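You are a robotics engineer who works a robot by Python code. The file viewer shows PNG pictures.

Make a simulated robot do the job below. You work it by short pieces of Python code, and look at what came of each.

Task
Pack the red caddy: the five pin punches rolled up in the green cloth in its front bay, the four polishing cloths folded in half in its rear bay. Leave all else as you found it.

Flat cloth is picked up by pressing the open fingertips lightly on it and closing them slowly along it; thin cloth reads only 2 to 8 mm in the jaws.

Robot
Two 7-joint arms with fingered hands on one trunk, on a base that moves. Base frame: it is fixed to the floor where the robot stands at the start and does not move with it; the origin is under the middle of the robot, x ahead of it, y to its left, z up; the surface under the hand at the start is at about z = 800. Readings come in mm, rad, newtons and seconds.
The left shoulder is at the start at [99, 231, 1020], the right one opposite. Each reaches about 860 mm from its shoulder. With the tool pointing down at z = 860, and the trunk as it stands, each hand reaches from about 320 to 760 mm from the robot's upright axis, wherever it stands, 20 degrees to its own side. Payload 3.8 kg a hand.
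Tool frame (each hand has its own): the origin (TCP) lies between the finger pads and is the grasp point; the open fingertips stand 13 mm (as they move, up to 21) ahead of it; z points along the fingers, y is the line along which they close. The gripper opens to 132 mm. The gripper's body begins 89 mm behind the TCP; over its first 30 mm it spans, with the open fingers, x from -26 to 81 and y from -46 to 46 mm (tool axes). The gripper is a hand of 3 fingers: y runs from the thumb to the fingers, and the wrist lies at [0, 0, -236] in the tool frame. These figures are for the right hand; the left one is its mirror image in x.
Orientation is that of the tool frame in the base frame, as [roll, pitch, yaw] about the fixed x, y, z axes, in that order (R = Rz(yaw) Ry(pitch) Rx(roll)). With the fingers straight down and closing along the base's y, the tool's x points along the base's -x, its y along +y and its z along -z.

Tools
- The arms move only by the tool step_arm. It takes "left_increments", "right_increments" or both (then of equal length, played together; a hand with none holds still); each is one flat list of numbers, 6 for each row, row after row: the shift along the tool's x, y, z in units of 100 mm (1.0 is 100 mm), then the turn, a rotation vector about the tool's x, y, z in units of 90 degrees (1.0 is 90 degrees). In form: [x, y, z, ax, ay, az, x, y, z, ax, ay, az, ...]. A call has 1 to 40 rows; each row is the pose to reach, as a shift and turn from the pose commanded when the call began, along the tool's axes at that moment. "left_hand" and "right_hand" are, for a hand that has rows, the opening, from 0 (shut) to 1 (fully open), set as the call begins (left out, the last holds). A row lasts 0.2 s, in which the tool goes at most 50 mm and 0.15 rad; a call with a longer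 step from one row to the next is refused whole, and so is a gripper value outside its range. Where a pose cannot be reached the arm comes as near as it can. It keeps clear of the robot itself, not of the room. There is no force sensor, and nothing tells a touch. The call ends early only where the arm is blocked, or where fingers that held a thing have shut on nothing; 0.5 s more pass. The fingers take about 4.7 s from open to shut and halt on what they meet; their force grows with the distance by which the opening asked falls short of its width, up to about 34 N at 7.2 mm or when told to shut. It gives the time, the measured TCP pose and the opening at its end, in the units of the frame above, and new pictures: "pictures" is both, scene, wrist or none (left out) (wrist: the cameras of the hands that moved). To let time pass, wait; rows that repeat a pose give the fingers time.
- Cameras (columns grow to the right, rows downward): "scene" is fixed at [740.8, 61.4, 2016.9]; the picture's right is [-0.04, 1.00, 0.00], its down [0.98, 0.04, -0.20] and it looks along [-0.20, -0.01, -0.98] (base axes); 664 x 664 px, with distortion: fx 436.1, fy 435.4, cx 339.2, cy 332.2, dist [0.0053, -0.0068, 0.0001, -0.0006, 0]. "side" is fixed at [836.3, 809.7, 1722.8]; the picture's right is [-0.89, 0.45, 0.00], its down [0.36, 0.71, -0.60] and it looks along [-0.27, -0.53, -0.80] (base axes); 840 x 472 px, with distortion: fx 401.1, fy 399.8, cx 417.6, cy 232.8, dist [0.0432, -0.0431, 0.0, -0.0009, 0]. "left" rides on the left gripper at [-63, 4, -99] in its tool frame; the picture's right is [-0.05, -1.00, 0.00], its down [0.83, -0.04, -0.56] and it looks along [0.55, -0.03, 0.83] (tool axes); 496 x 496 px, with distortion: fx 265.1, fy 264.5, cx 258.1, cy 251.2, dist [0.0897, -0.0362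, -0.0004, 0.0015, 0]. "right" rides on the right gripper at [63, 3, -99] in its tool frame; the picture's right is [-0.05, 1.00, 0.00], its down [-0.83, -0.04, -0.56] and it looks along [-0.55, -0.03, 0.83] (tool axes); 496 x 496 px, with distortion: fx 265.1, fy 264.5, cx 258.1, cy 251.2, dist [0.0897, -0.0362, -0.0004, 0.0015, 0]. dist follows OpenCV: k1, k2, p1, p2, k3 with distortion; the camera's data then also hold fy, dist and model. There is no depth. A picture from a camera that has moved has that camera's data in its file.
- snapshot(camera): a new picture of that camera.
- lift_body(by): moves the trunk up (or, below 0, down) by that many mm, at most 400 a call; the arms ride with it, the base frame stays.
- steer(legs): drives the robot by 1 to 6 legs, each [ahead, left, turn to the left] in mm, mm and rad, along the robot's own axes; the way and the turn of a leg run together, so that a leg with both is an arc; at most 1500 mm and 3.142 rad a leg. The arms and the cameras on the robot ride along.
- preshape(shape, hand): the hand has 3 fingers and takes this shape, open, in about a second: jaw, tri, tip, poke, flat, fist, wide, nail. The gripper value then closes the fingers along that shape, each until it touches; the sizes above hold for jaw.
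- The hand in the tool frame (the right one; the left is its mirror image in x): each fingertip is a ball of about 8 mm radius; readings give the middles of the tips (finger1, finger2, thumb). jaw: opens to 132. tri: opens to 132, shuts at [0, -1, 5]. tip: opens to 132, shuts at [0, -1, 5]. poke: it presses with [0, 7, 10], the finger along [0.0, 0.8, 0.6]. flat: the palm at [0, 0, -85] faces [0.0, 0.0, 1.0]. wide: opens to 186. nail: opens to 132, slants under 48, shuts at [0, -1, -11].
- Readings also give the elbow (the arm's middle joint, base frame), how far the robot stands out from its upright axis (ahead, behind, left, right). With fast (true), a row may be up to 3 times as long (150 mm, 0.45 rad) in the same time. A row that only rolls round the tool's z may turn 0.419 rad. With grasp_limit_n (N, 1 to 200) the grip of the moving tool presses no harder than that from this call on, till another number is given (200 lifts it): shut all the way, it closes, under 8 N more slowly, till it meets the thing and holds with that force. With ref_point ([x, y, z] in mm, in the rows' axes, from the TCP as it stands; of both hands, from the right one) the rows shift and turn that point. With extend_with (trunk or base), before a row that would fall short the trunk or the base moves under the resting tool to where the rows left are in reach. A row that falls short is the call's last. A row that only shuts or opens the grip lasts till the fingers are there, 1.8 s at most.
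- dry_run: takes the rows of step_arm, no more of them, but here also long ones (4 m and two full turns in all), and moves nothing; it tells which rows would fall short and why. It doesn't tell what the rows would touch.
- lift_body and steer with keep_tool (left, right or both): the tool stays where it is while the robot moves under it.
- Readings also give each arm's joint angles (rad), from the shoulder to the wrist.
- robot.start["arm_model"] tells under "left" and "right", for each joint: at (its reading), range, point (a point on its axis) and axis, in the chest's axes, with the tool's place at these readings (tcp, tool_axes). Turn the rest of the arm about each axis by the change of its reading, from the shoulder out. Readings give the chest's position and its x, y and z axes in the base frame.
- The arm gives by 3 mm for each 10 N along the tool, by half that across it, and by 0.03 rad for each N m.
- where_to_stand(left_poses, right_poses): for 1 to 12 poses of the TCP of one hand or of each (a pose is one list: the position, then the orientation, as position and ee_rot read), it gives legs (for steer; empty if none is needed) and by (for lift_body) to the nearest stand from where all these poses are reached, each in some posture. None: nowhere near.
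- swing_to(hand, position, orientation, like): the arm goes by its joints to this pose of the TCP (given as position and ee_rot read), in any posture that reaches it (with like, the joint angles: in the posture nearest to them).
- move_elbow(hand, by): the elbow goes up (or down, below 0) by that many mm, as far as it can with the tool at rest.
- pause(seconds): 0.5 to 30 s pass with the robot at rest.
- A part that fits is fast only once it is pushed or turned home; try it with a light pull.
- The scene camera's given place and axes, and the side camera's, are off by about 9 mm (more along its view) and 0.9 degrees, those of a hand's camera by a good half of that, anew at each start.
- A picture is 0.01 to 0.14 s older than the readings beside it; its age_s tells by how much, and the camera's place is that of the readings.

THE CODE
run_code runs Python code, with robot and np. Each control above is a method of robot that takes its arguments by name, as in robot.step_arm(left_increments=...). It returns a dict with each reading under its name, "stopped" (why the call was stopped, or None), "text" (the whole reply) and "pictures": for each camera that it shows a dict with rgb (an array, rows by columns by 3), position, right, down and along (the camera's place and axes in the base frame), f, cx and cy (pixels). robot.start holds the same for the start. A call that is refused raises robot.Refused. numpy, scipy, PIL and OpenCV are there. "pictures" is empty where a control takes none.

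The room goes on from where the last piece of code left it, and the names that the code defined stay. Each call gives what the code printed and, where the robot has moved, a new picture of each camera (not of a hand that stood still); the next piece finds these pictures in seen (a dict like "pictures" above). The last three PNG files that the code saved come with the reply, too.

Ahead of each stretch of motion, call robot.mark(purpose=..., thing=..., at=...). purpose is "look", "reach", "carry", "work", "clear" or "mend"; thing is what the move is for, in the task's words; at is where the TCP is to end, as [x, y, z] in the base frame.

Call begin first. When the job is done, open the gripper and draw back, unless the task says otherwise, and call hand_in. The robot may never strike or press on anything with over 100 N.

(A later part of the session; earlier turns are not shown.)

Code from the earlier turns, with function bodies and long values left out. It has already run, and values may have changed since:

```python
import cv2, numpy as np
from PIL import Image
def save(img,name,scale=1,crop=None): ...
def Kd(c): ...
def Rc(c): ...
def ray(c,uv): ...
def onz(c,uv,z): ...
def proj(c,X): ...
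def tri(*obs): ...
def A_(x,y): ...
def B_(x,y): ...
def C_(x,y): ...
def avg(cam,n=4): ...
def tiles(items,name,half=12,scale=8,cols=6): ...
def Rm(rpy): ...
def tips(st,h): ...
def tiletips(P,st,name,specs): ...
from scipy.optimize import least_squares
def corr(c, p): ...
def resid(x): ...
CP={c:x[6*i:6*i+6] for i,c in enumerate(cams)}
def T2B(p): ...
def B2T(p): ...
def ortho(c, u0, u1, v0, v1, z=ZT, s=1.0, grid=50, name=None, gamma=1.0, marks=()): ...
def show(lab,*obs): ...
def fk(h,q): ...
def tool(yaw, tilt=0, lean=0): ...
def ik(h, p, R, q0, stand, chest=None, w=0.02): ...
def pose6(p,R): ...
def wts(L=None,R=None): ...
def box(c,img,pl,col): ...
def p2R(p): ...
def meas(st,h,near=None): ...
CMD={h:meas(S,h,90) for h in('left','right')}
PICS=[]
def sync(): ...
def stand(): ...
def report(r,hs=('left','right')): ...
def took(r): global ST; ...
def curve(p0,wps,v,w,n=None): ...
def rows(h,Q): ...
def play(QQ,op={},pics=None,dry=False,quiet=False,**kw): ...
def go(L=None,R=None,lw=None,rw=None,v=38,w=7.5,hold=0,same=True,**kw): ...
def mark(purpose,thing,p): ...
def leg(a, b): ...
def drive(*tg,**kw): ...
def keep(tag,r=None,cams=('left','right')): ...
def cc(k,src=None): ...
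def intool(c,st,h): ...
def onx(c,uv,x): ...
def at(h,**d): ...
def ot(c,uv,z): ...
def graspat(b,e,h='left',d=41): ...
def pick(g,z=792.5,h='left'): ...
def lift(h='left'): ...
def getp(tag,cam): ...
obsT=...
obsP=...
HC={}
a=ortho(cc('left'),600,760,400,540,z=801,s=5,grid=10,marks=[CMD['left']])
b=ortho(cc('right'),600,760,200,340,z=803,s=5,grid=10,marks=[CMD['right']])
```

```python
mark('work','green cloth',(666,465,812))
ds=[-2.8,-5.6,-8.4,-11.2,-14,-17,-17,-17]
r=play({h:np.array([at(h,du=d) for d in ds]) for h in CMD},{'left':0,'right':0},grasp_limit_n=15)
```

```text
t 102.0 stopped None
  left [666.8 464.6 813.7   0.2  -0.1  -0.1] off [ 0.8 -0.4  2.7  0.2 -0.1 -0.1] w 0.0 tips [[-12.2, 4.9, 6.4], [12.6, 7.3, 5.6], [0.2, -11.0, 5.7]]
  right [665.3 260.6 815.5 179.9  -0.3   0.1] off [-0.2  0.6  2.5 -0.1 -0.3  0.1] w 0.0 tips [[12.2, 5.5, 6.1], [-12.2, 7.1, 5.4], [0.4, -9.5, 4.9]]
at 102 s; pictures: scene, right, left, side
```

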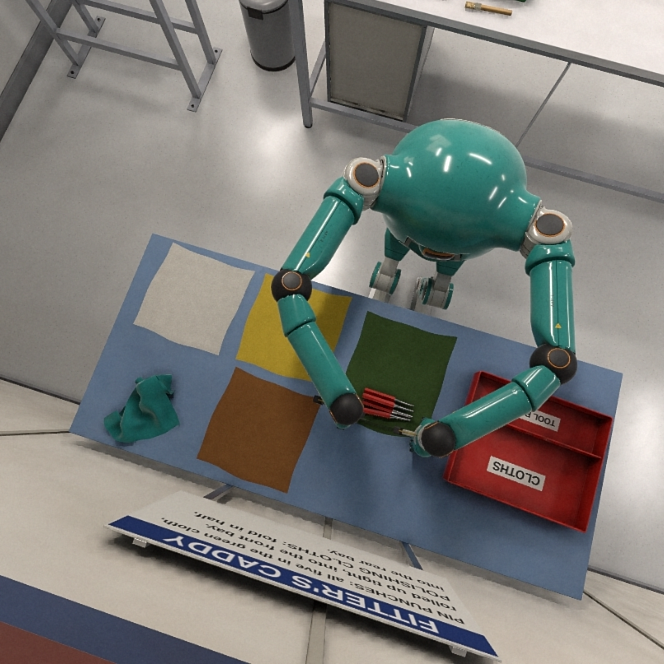

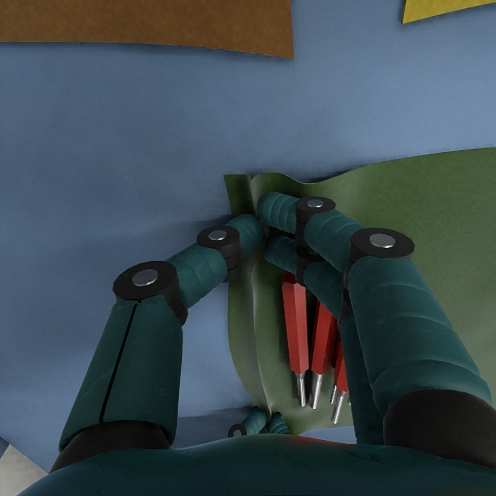

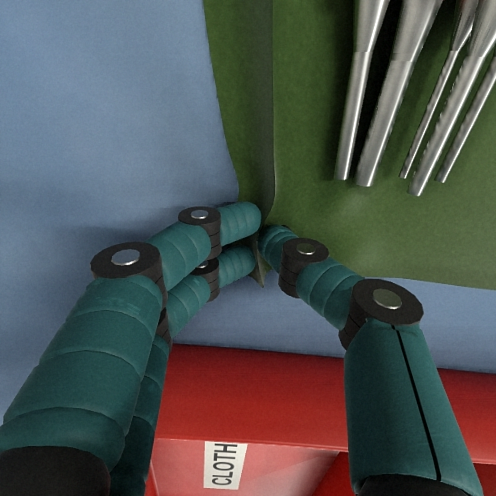

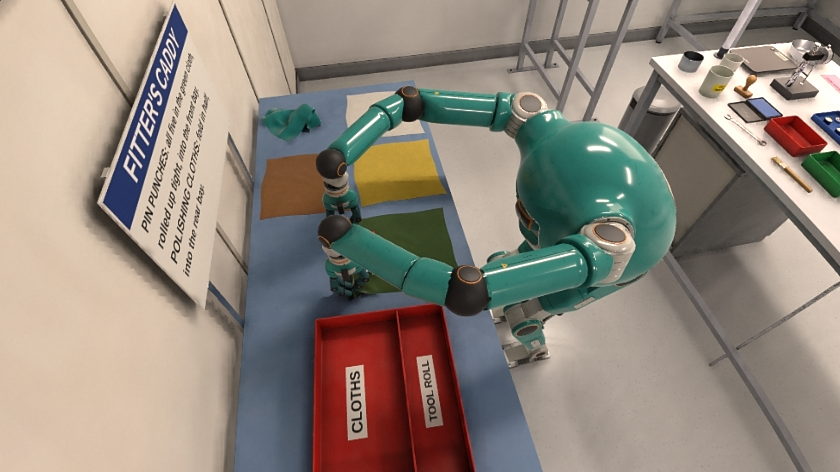

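```python
keep('ridge')
ZL,ZR=799.,801.5
def two(path,vL,vR,duR=-0.5):
    # path: (U, height of TCP over the table, tilt)
    return [(u,vL,ZL+hh,CMD['left'][3],t) for u,hh,t in path],[(u+duR,vR,ZR+hh,CMD['right'][3],t) for u,hh,t in path]
L,R=two([(661,28,-5),(642,45,-18),(612,46,-35)],465,260)
mark('work','green cloth',(590,465,834))
r=go(L,R,v=9,w=4)
```

```text
t 105.2 stopped None
  left [612.9 464.5 844.2  -0.2 -34.9  -0.1] off [ 0.9 -0.5 -0.8 -0.2  0.1 -0.1] w 0.0 tips [[-12.0, 5.4, 6.0], [12.2, 4.4, 5.5], [-0.1, -9.3, 4.6]]
  right [611.8 260.5 847.9 179.8 -35.1  -0.1] off [ 0.3  0.5  0.4 -0.2 -0.1 -0.1] w 0.0 tips [[12.2, 5.5, 6.1], [-12.2, 7.1, 5.4], [-0.2, -7.1, 5.0]]
at 105 s; pictures: scene, right, left, side
```

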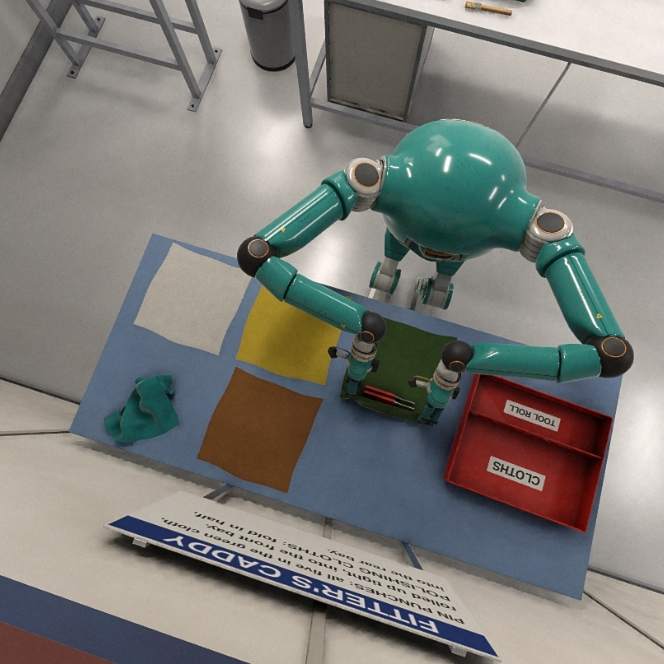

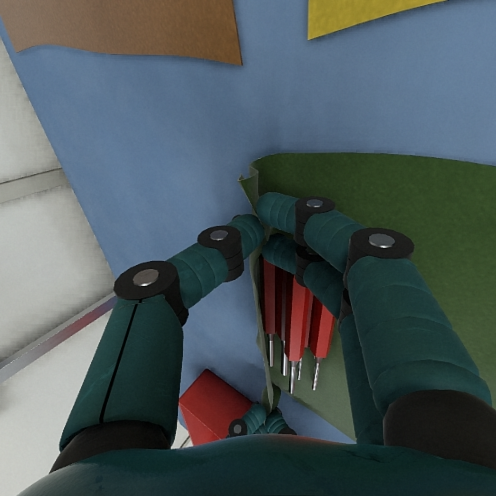

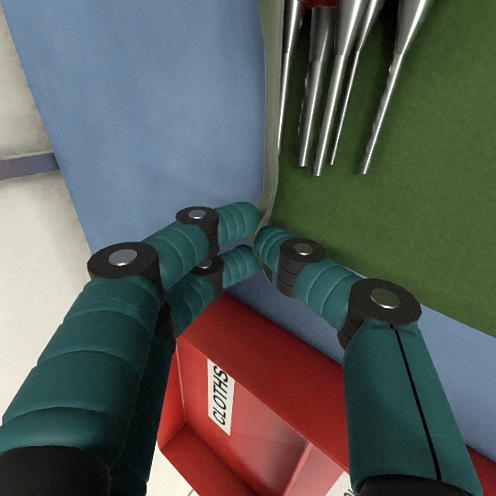

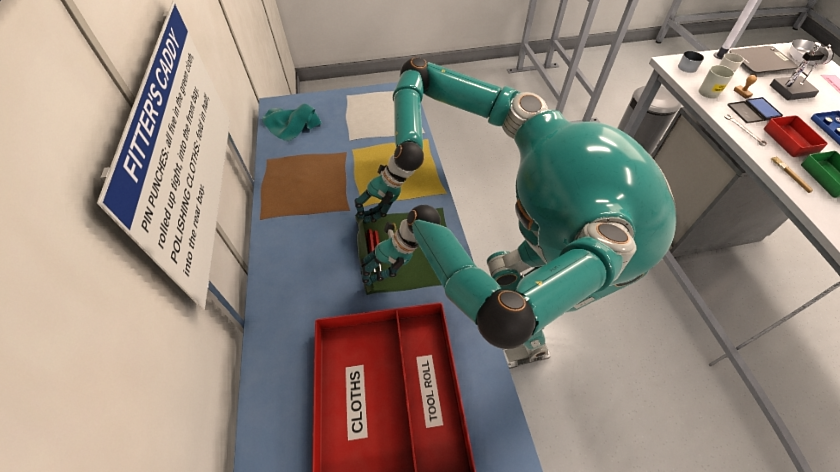

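```python
def crop(cam,box,s,g=.75,src=None):
    im=Image.fromarray((src or seen)[cam]['rgb']).crop(box); im=im.resize((int(im.width*s),int(im.height*s)),Image.LANCZOS)
    return np.clip(255*(np.array(im)/255.)**g,0,255).astype(np.uint8)
def hcat(L):
    H=max(a.shape[0] for a in L); return np.hstack([np.pad(a,((0,H-a.shape[0]),(0,0),(0,0))) for a in L])
def rollview(u0=360,u1=760,z=808,name='b.png',s=2.2):
    a=ortho(cc('scene'),u0,u1,200,540,z=z,s=s,grid=20,gamma=.6); b=ortho(cc('side'),u0,u1,200,540,z=z,s=s,grid=20,gamma=.6)
    Image.fromarray(hcat([a,b])).save(name)
Image.fromarray(hcat([crop('right',(200,130,380,440),3),crop('left',(200,0,450,310),3)])).save('a.png'); rollview()
```

```text
at 105 s; pictures: a.png, b.png
```

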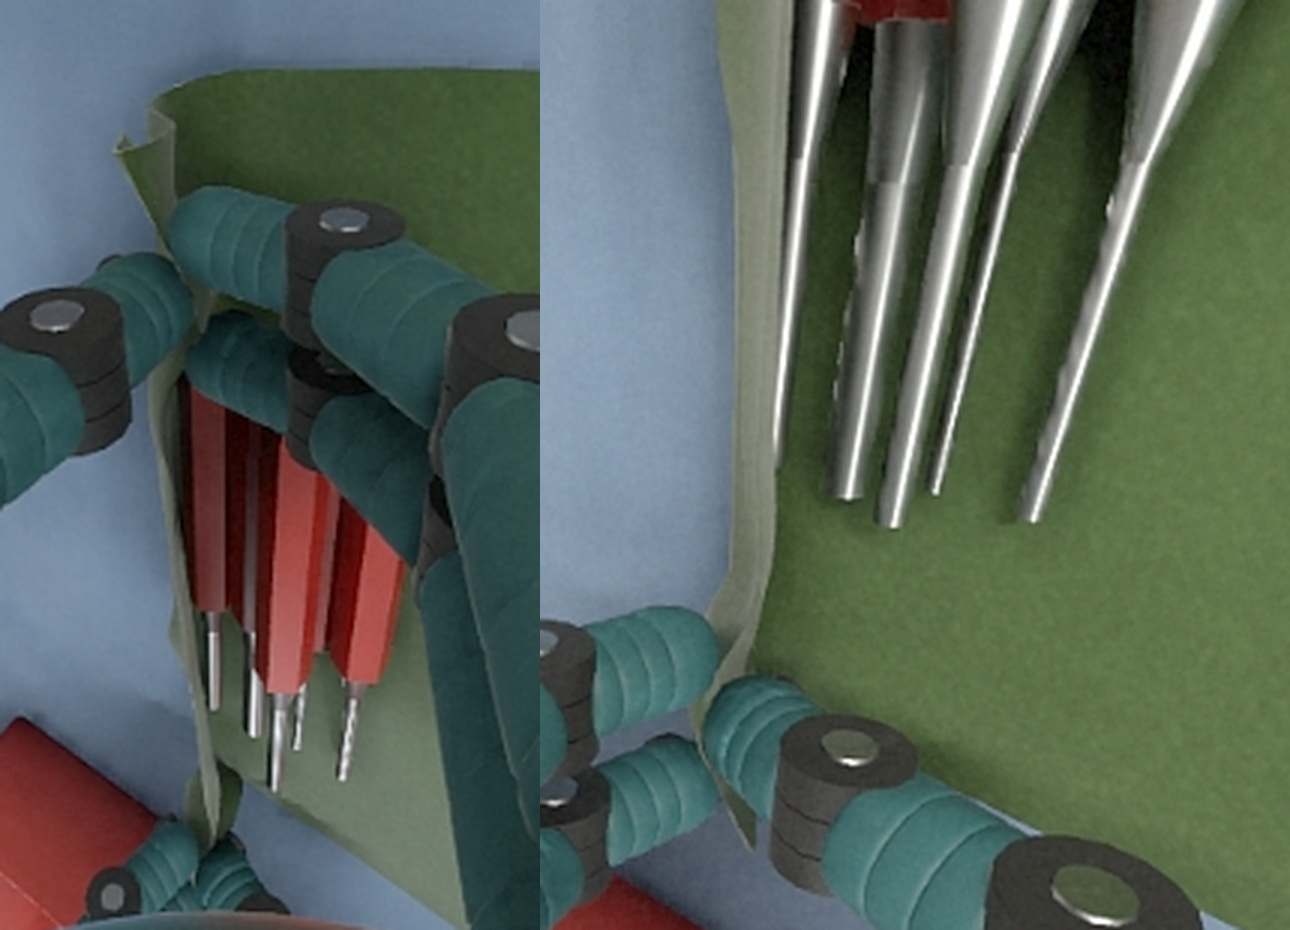

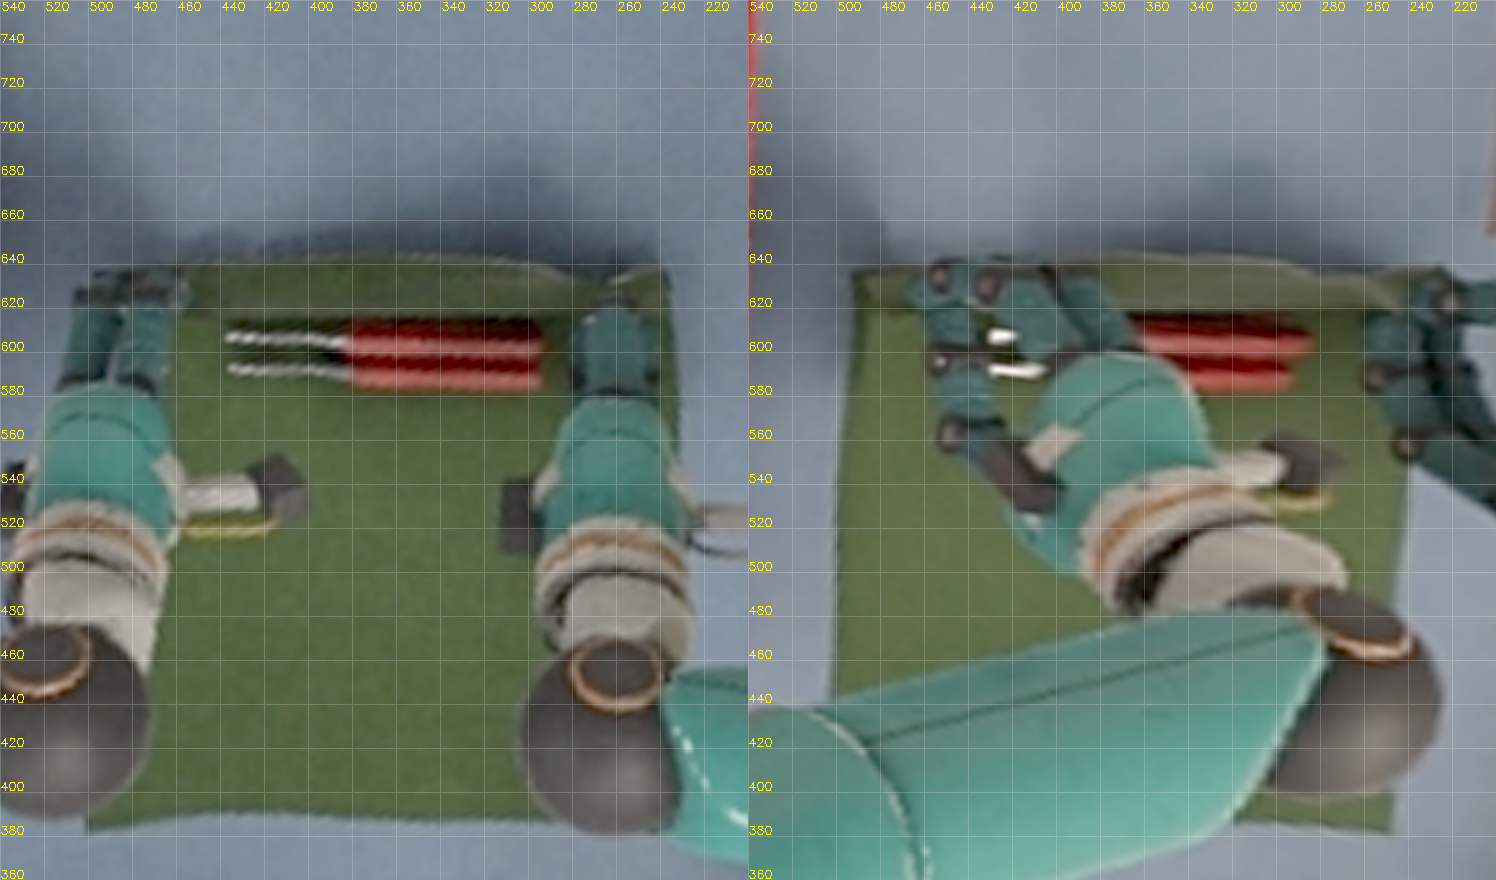

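```python
L,R=two([(592,42,-46),(572,32,-56)],465.5,259.5)
r=go(L,R,v=8,w=4)
print(r['left_joint angles'],r['right_joint angles'])
Image.fromarray(hcat([crop('right',(160,110,400,440),3),crop('left',(170,0,420,330),3)])).save('a.png') if False else None
def fresh():
    global seen
    seen={k:robot.snapshot(camera=k)['pictures'][k] for k in('scene','side','left','right')}
fresh(); Image.fromarray(hcat([crop('right',(160,110,400,440),3),crop('left',(150,0,400,330),3)])).save('a.png'); rollview()
```

```text
t 107.2 stopped None
  left [572.3 465.1 831.    0.1 -55.9  -0.1] off [ 0.3 -0.4  0.   0.1  0.1 -0.1] w 0.0 tips [[-12.0, 5.4, 6.0], [12.2, 4.4, 5.5], [-0.1, -9.3, 4.6]]
  right [571.9 260.4 833.8 180.  -56.2   0.2] off [ 0.4  0.9  0.3 -0.  -0.2  0.2] w 0.0 tips [[12.2, 5.5, 6.1], [-12.2, 7.1, 5.4], [-0.2, -7.1, 5.0]]
[2.262, 1.023, -1.777, 2.372, -2.567, 1.532, -1.103] [2.084, 1.091, -1.581, 2.4, 0.529, -1.588, -1.246]
at 108 s; pictures: scene, right, left, side, a.png, b.png
```

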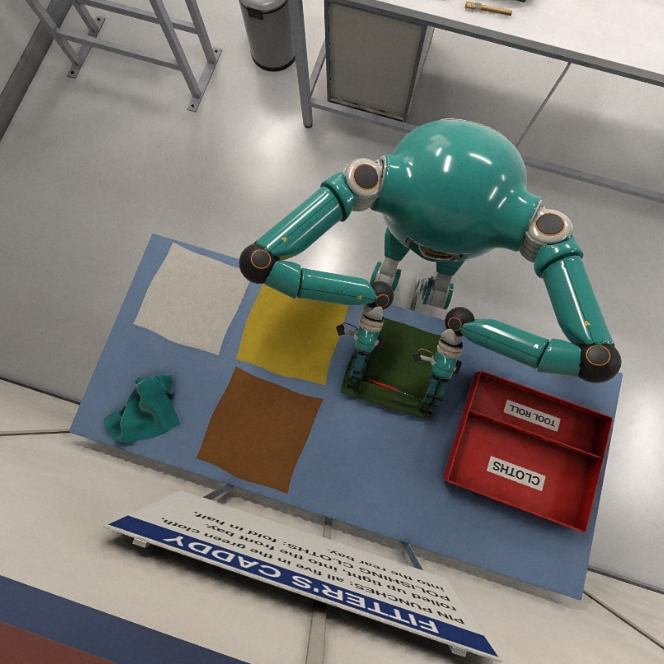

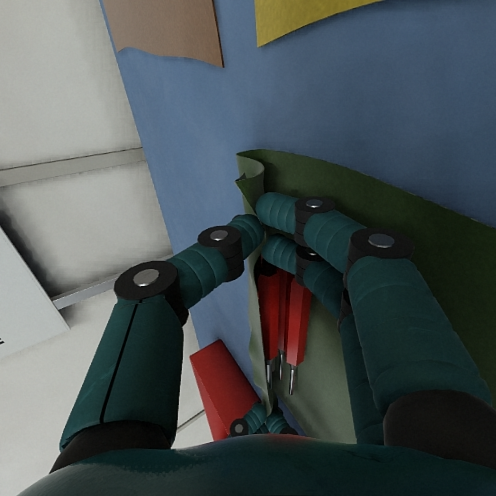

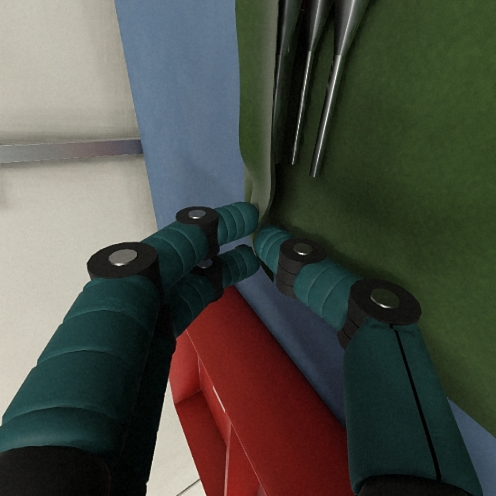

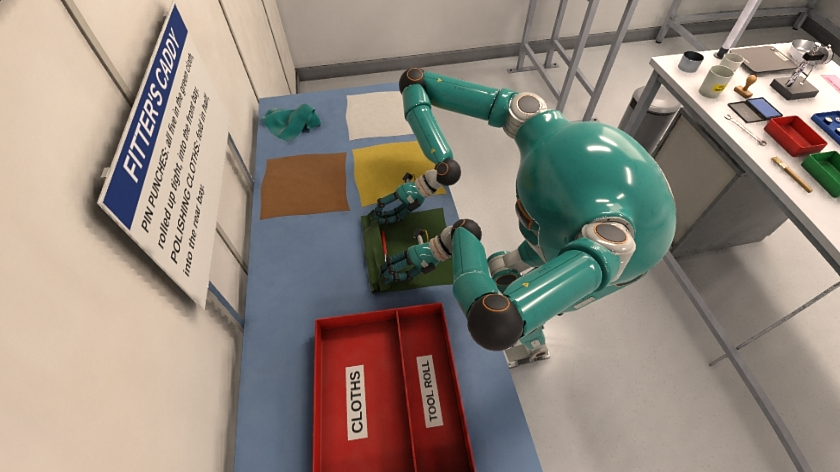

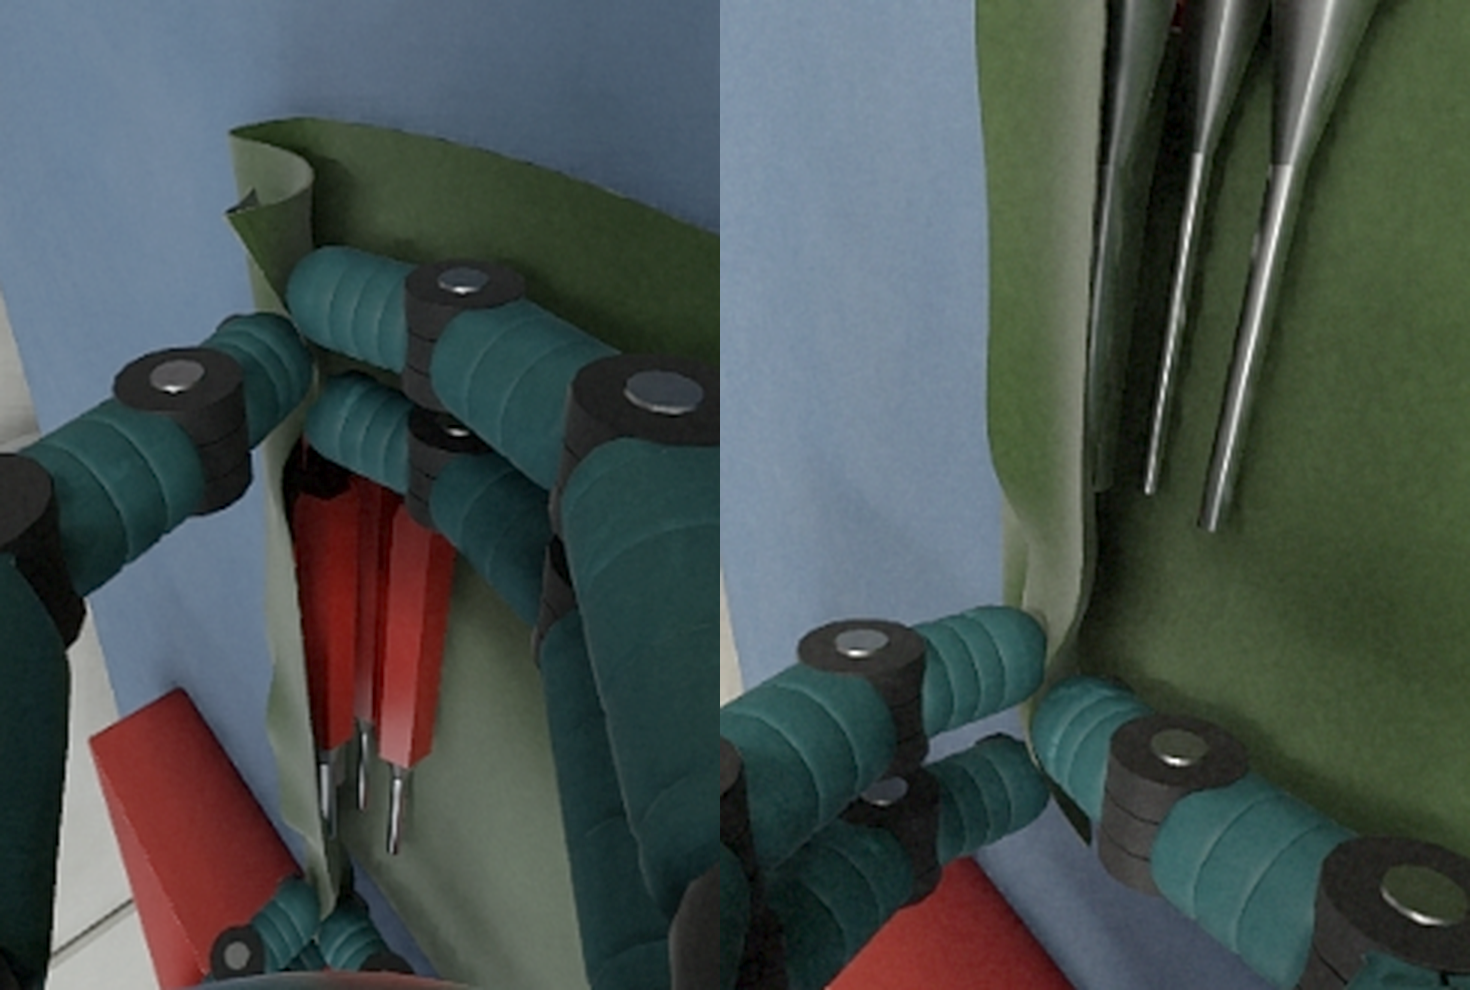

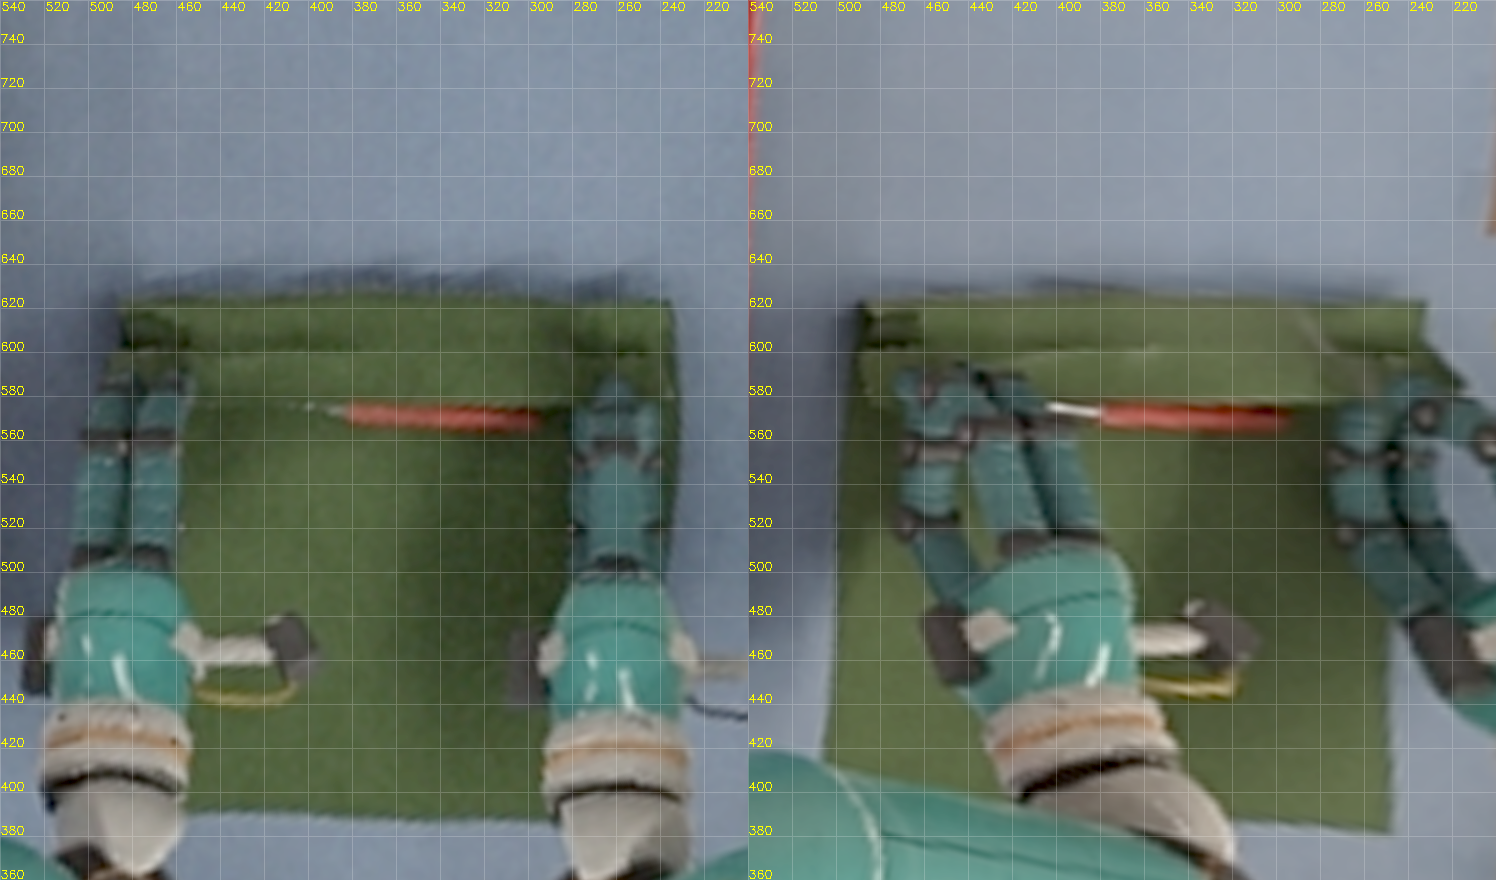

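```python
L,R=two([(560,25,-50)],465.5,259.5)
r=go(L,R,v=8,w=4,quiet=True)
mark('clear','green cloth',(430,470,850))
r=play({h:np.array([at(h,dz=1,du=-1),at(h,dz=2,du=-3),at(h,dz=3,du=-6)]) for h in CMD},{'left':28,'right':28},quiet=True)
L,R=two([(530,34,-40),(475,55,-18),(420,50,0)],470,272)
mark('reach','green cloth',(412,472,812))
r=go(L,R,v=20,w=6)
fresh(); rollview()
a=ortho(cc('left'),350,470,420,540,z=800,s=5,grid=10,marks=[CMD['left']]); b=ortho(cc('right'),350,470,210,330,z=802.5,s=5,grid=10,marks=[CMD['right']])
Image.fromarray(np.hstack([a,b])).save('a.png')
```

```text
t 113.4 stopped None
  left [420.6 469.7 848.6  -0.2   0.1  -0.3] off [ 0.6 -0.3 -0.4 -0.2  0.1 -0.3] w 27.3 tips [[-12.2, 21.5, 4.6], [12.2, 22.3, 5.5], [0.0, -24.1, 4.8]]
  right [419.7 272.7 851.9 180.1   0.1   0.1] off [0.2 0.7 0.4 0.1 0.1 0.1] w 28.8 tips [[11.9, 22.4, 4.8], [-12.1, 22.3, 5.1], [0.0, -23.9, 3.6]]
at 113 s; pictures: scene, right, left, side, b.png, a.png
```

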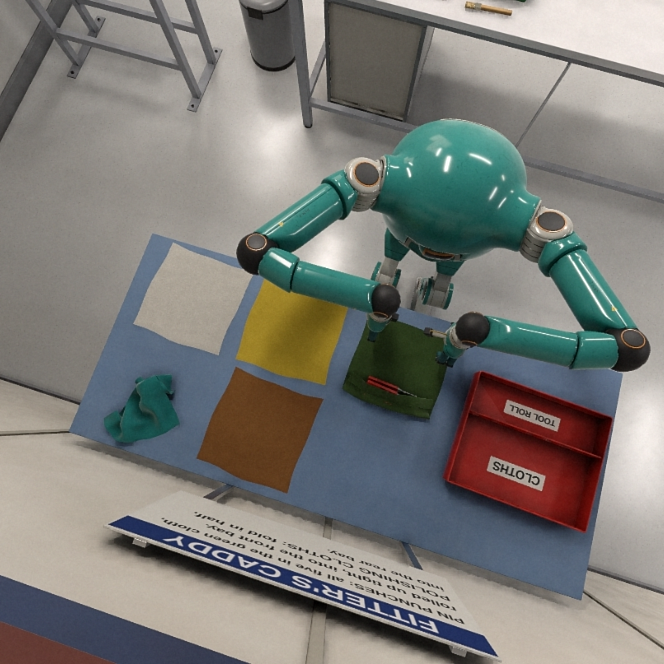

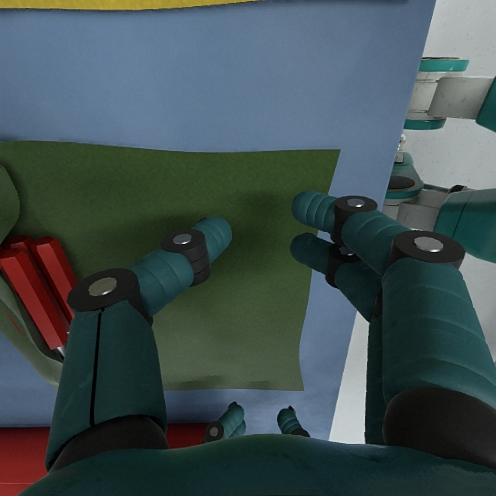

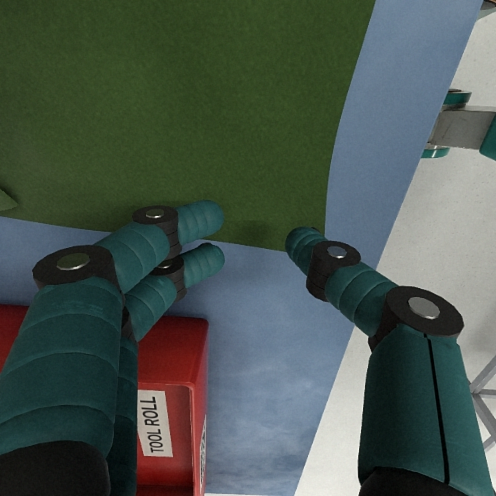

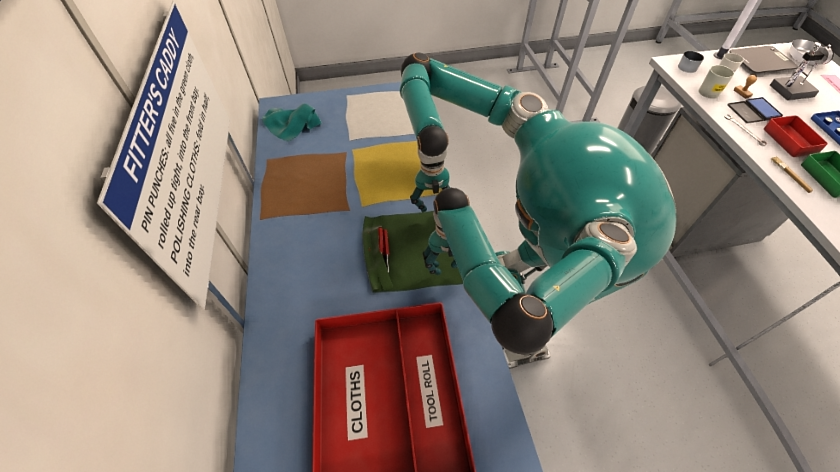

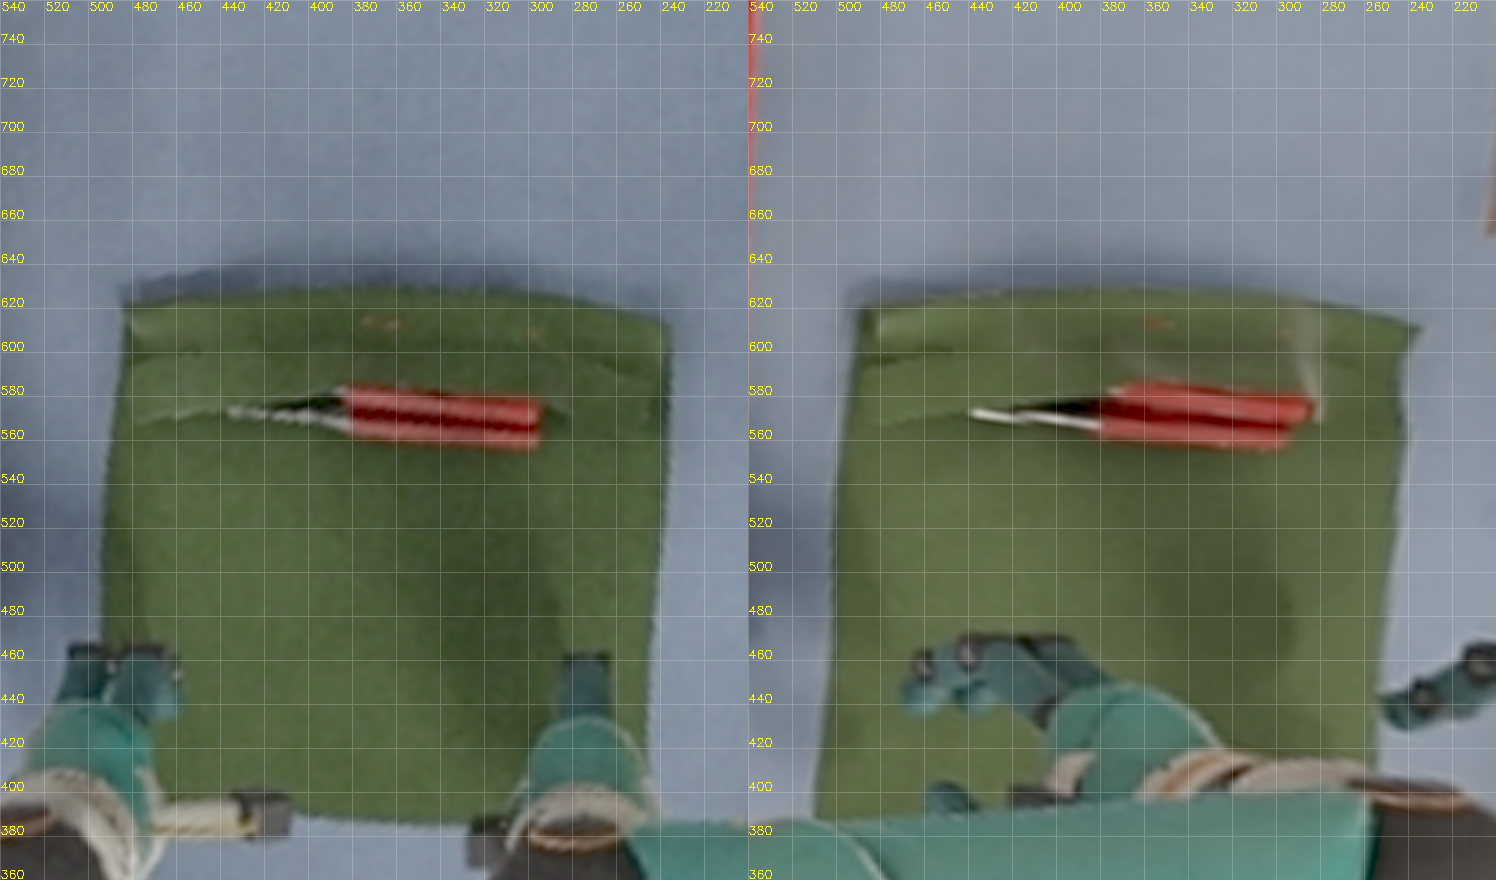

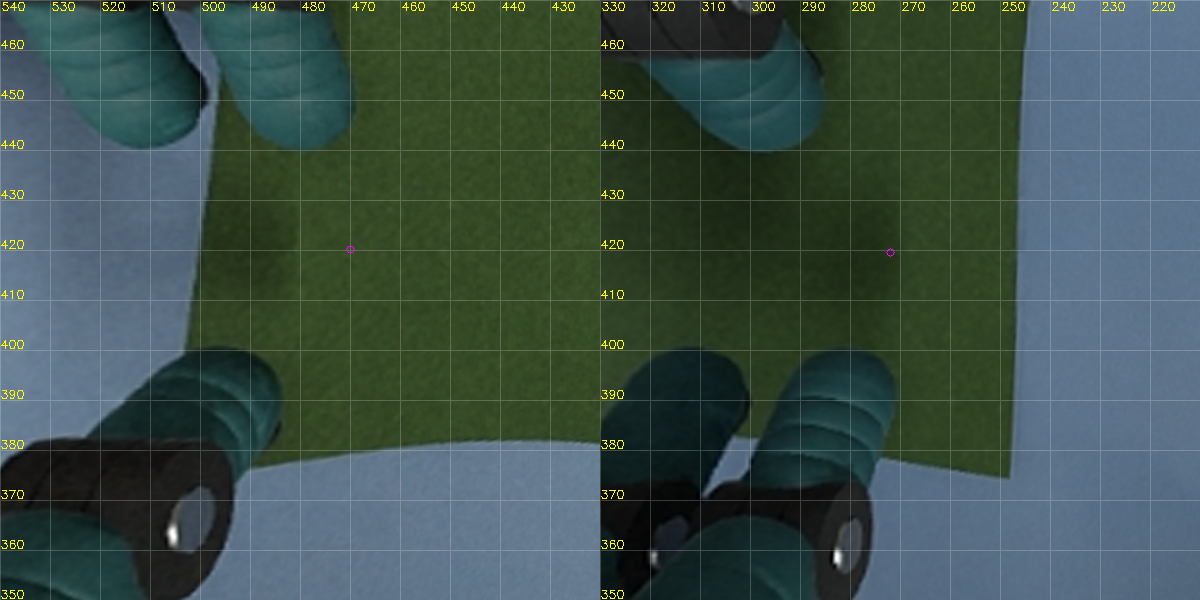

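```python
keep('pretail')
r=go([(399,476,826,0),(398.7,476,811.5,0)],[(399.5,274,828,180),(399.5,274,813.5,180)],lw=21,rw=21,v=11)
```

```text
t 115.1 stopped None
  left [399.2 475.8 813.6  -0.2   0.2  -0.3] off [ 0.5 -0.2  2.1 -0.2  0.2 -0.3] w 20.8 tips [[-11.9, 17.6, 4.7], [11.8, 18.5, 5.1], [0.1, -18.9, 3.6]]
  right [399.4 273.8 814.6 180.1  -0.    0.1] off [-0.1 -0.2  1.1  0.1 -0.   0.1] w 21.7 tips [[12.0, 18.4, 5.0], [-12.2, 18.7, 4.7], [-0.9, -18.9, 4.3]]
at 115 s; pictures: scene, right, left, side
```

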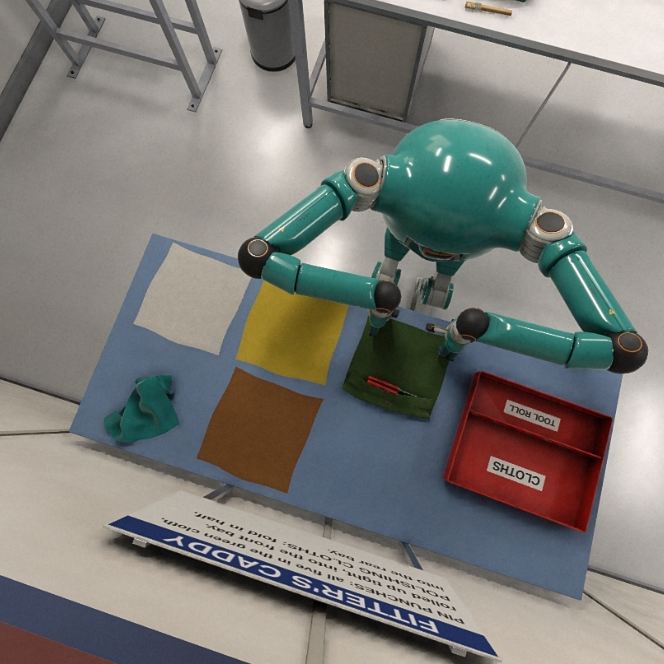

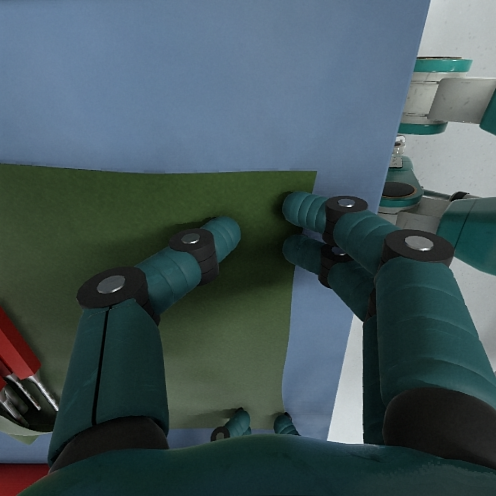

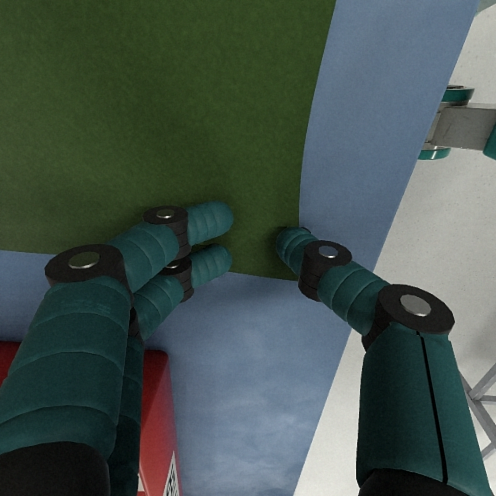

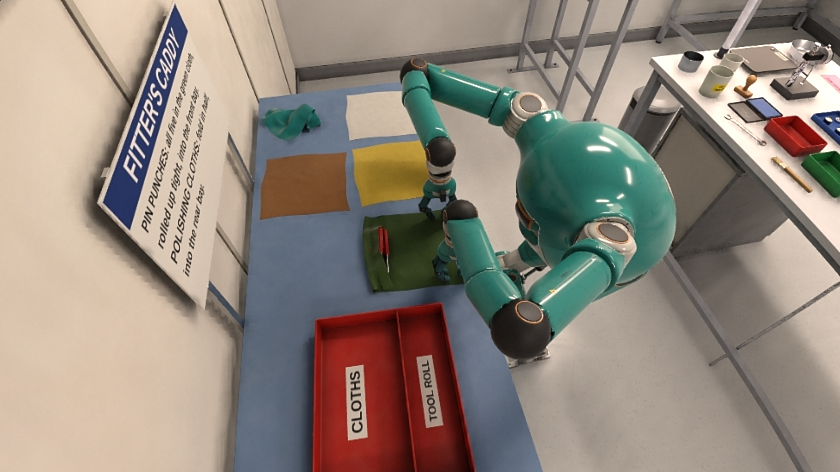

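```python
mark('work','green cloth',(695,470,813))
ds=[2.8,5.6,8.4,10.5,10.5,10.5]
r=play({'left':np.array([at('left',du=d) for d in ds]),'right':np.array([at('right',du=d,dz=-.7) for d in ds])},{'left':0,'right':0},grasp_limit_n=15)
L,R=two([(414,32,0),(426,60,0)],476,274,duR=.5)
r=go(L,R,v=14)
fresh(); Image.fromarray(hcat([crop('right',(160,110,400,440),3),crop('left',(150,0,400,330),3)])).save('a.png')
```

```text
t 116.7 stopped None
  left [410.4 475.3 814.3  -0.2  -0.1  -0.5] off [ 1.2 -0.7  2.8 -0.2 -0.1 -0.5] w 0.0 tips [[-11.8, 3.5, 6.3], [12.0, 4.6, 5.9], [-0.4, -7.6, 5.7]]
  right [409.7 274.6 815.3 180.1  -0.    0.1] off [-0.3  0.6  2.5  0.1 -0.   0.1] w 0.0 tips [[11.8, 5.3, 5.4], [-11.1, 5.3, 4.8], [0.3, -8.3, 5.2]]
t 118.5 stopped None
  left [426.7 476.4 858.7  -0.2   0.1  -0.2] off [ 0.7  0.4 -0.3 -0.2  0.1 -0.2] w 0.0 tips [[-11.7, 2.0, 4.0], [12.3, 2.1, 3.9], [0.0, -3.3, 2.6]]
  right [426.9 274.3 861.7 180.1   0.1   0.1] off [0.4 0.3 0.2 0.1 0.1 0.1] w 0.0 tips [[12.7, 6.0, 4.6], [-13.2, -3.7, 1.7], [-0.5, -6.0, 3.9]]
at 120 s; pictures: scene, right, left, side, a.png
```

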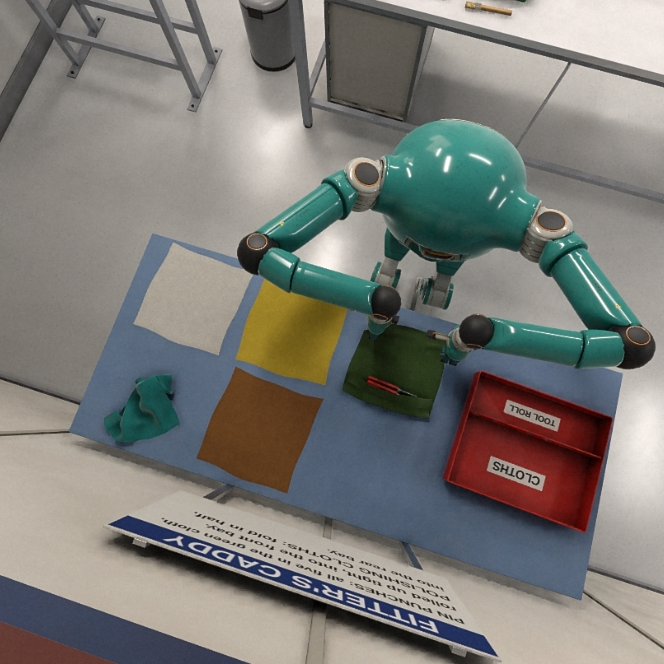

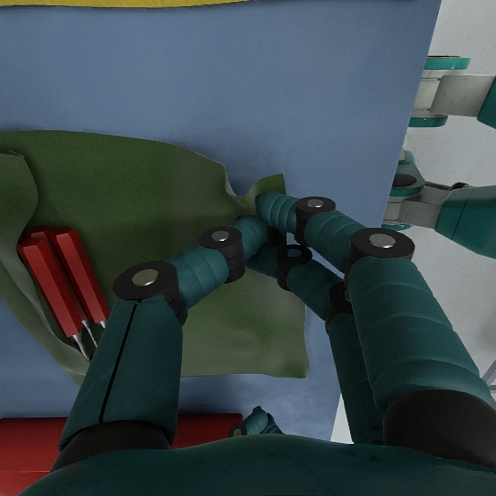

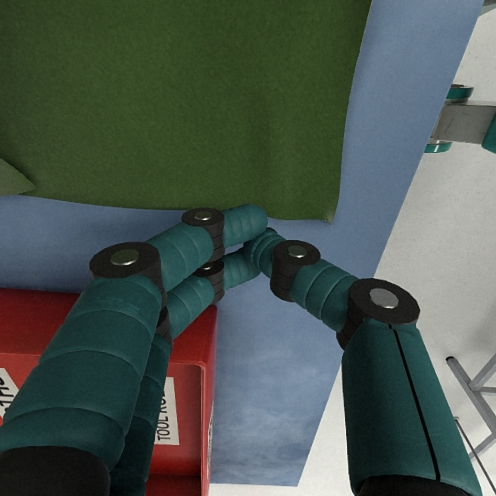

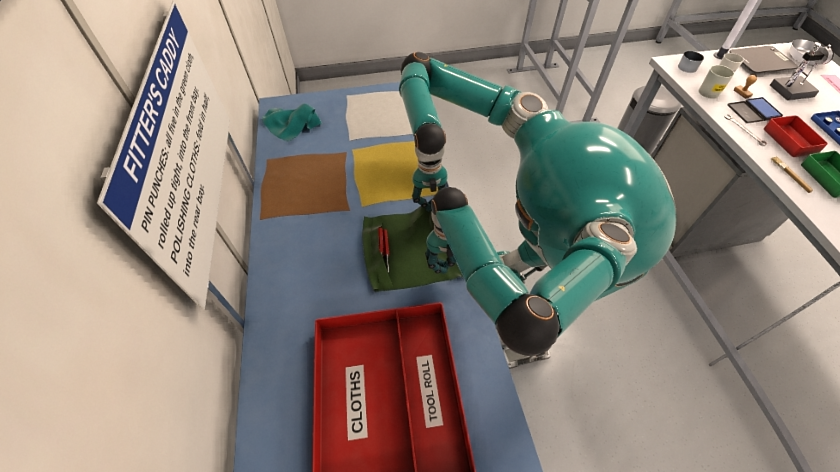

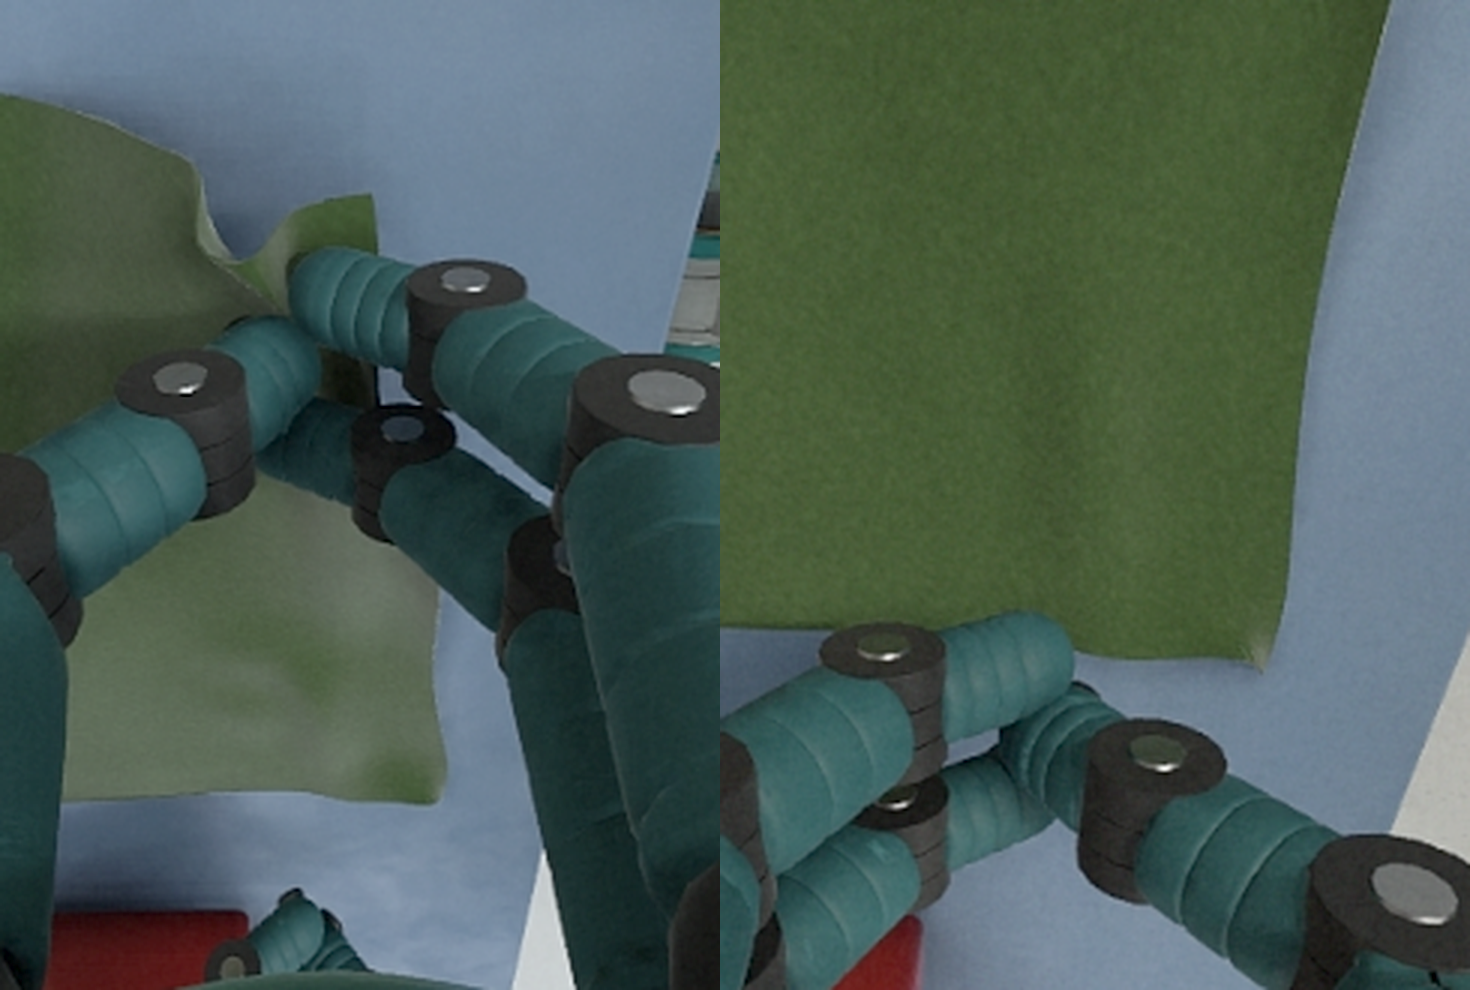

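```python
mark('mend','green cloth',(408,472,813))
r=go([(412,472,838,0)],[(410,273,840,180),(403,273,819,180)],lw=34,v=12,quiet=True)
r=play({'right':np.array([at('right',dz=z,du=u) for z,u in[(0,0),(0,0),(1,1),(3,2),(8,4),(14,6)]])},{'right':34})
fresh()
a=ortho(cc('left'),350,470,420,540,z=800,s=5,grid=10,marks=[CMD['left']]); b=ortho(cc('right'),350,470,210,330,z=802.5,s=5,grid=10,marks=[CMD['right']])
Image.fromarray(np.hstack([a,b])).save('a.png')
```

```text
t 124.3 stopped None
  right [408.8 273.  833.3 180.1   0.1   0.1] off [-0.2 -0.   0.3  0.1  0.1  0.1] w 35.0 tips [[12.7, 25.3, 5.1], [-11.9, 25.3, 4.9], [-0.3, -26.4, 4.4]]
at 124 s; pictures: scene, right, left, side, a.png
```

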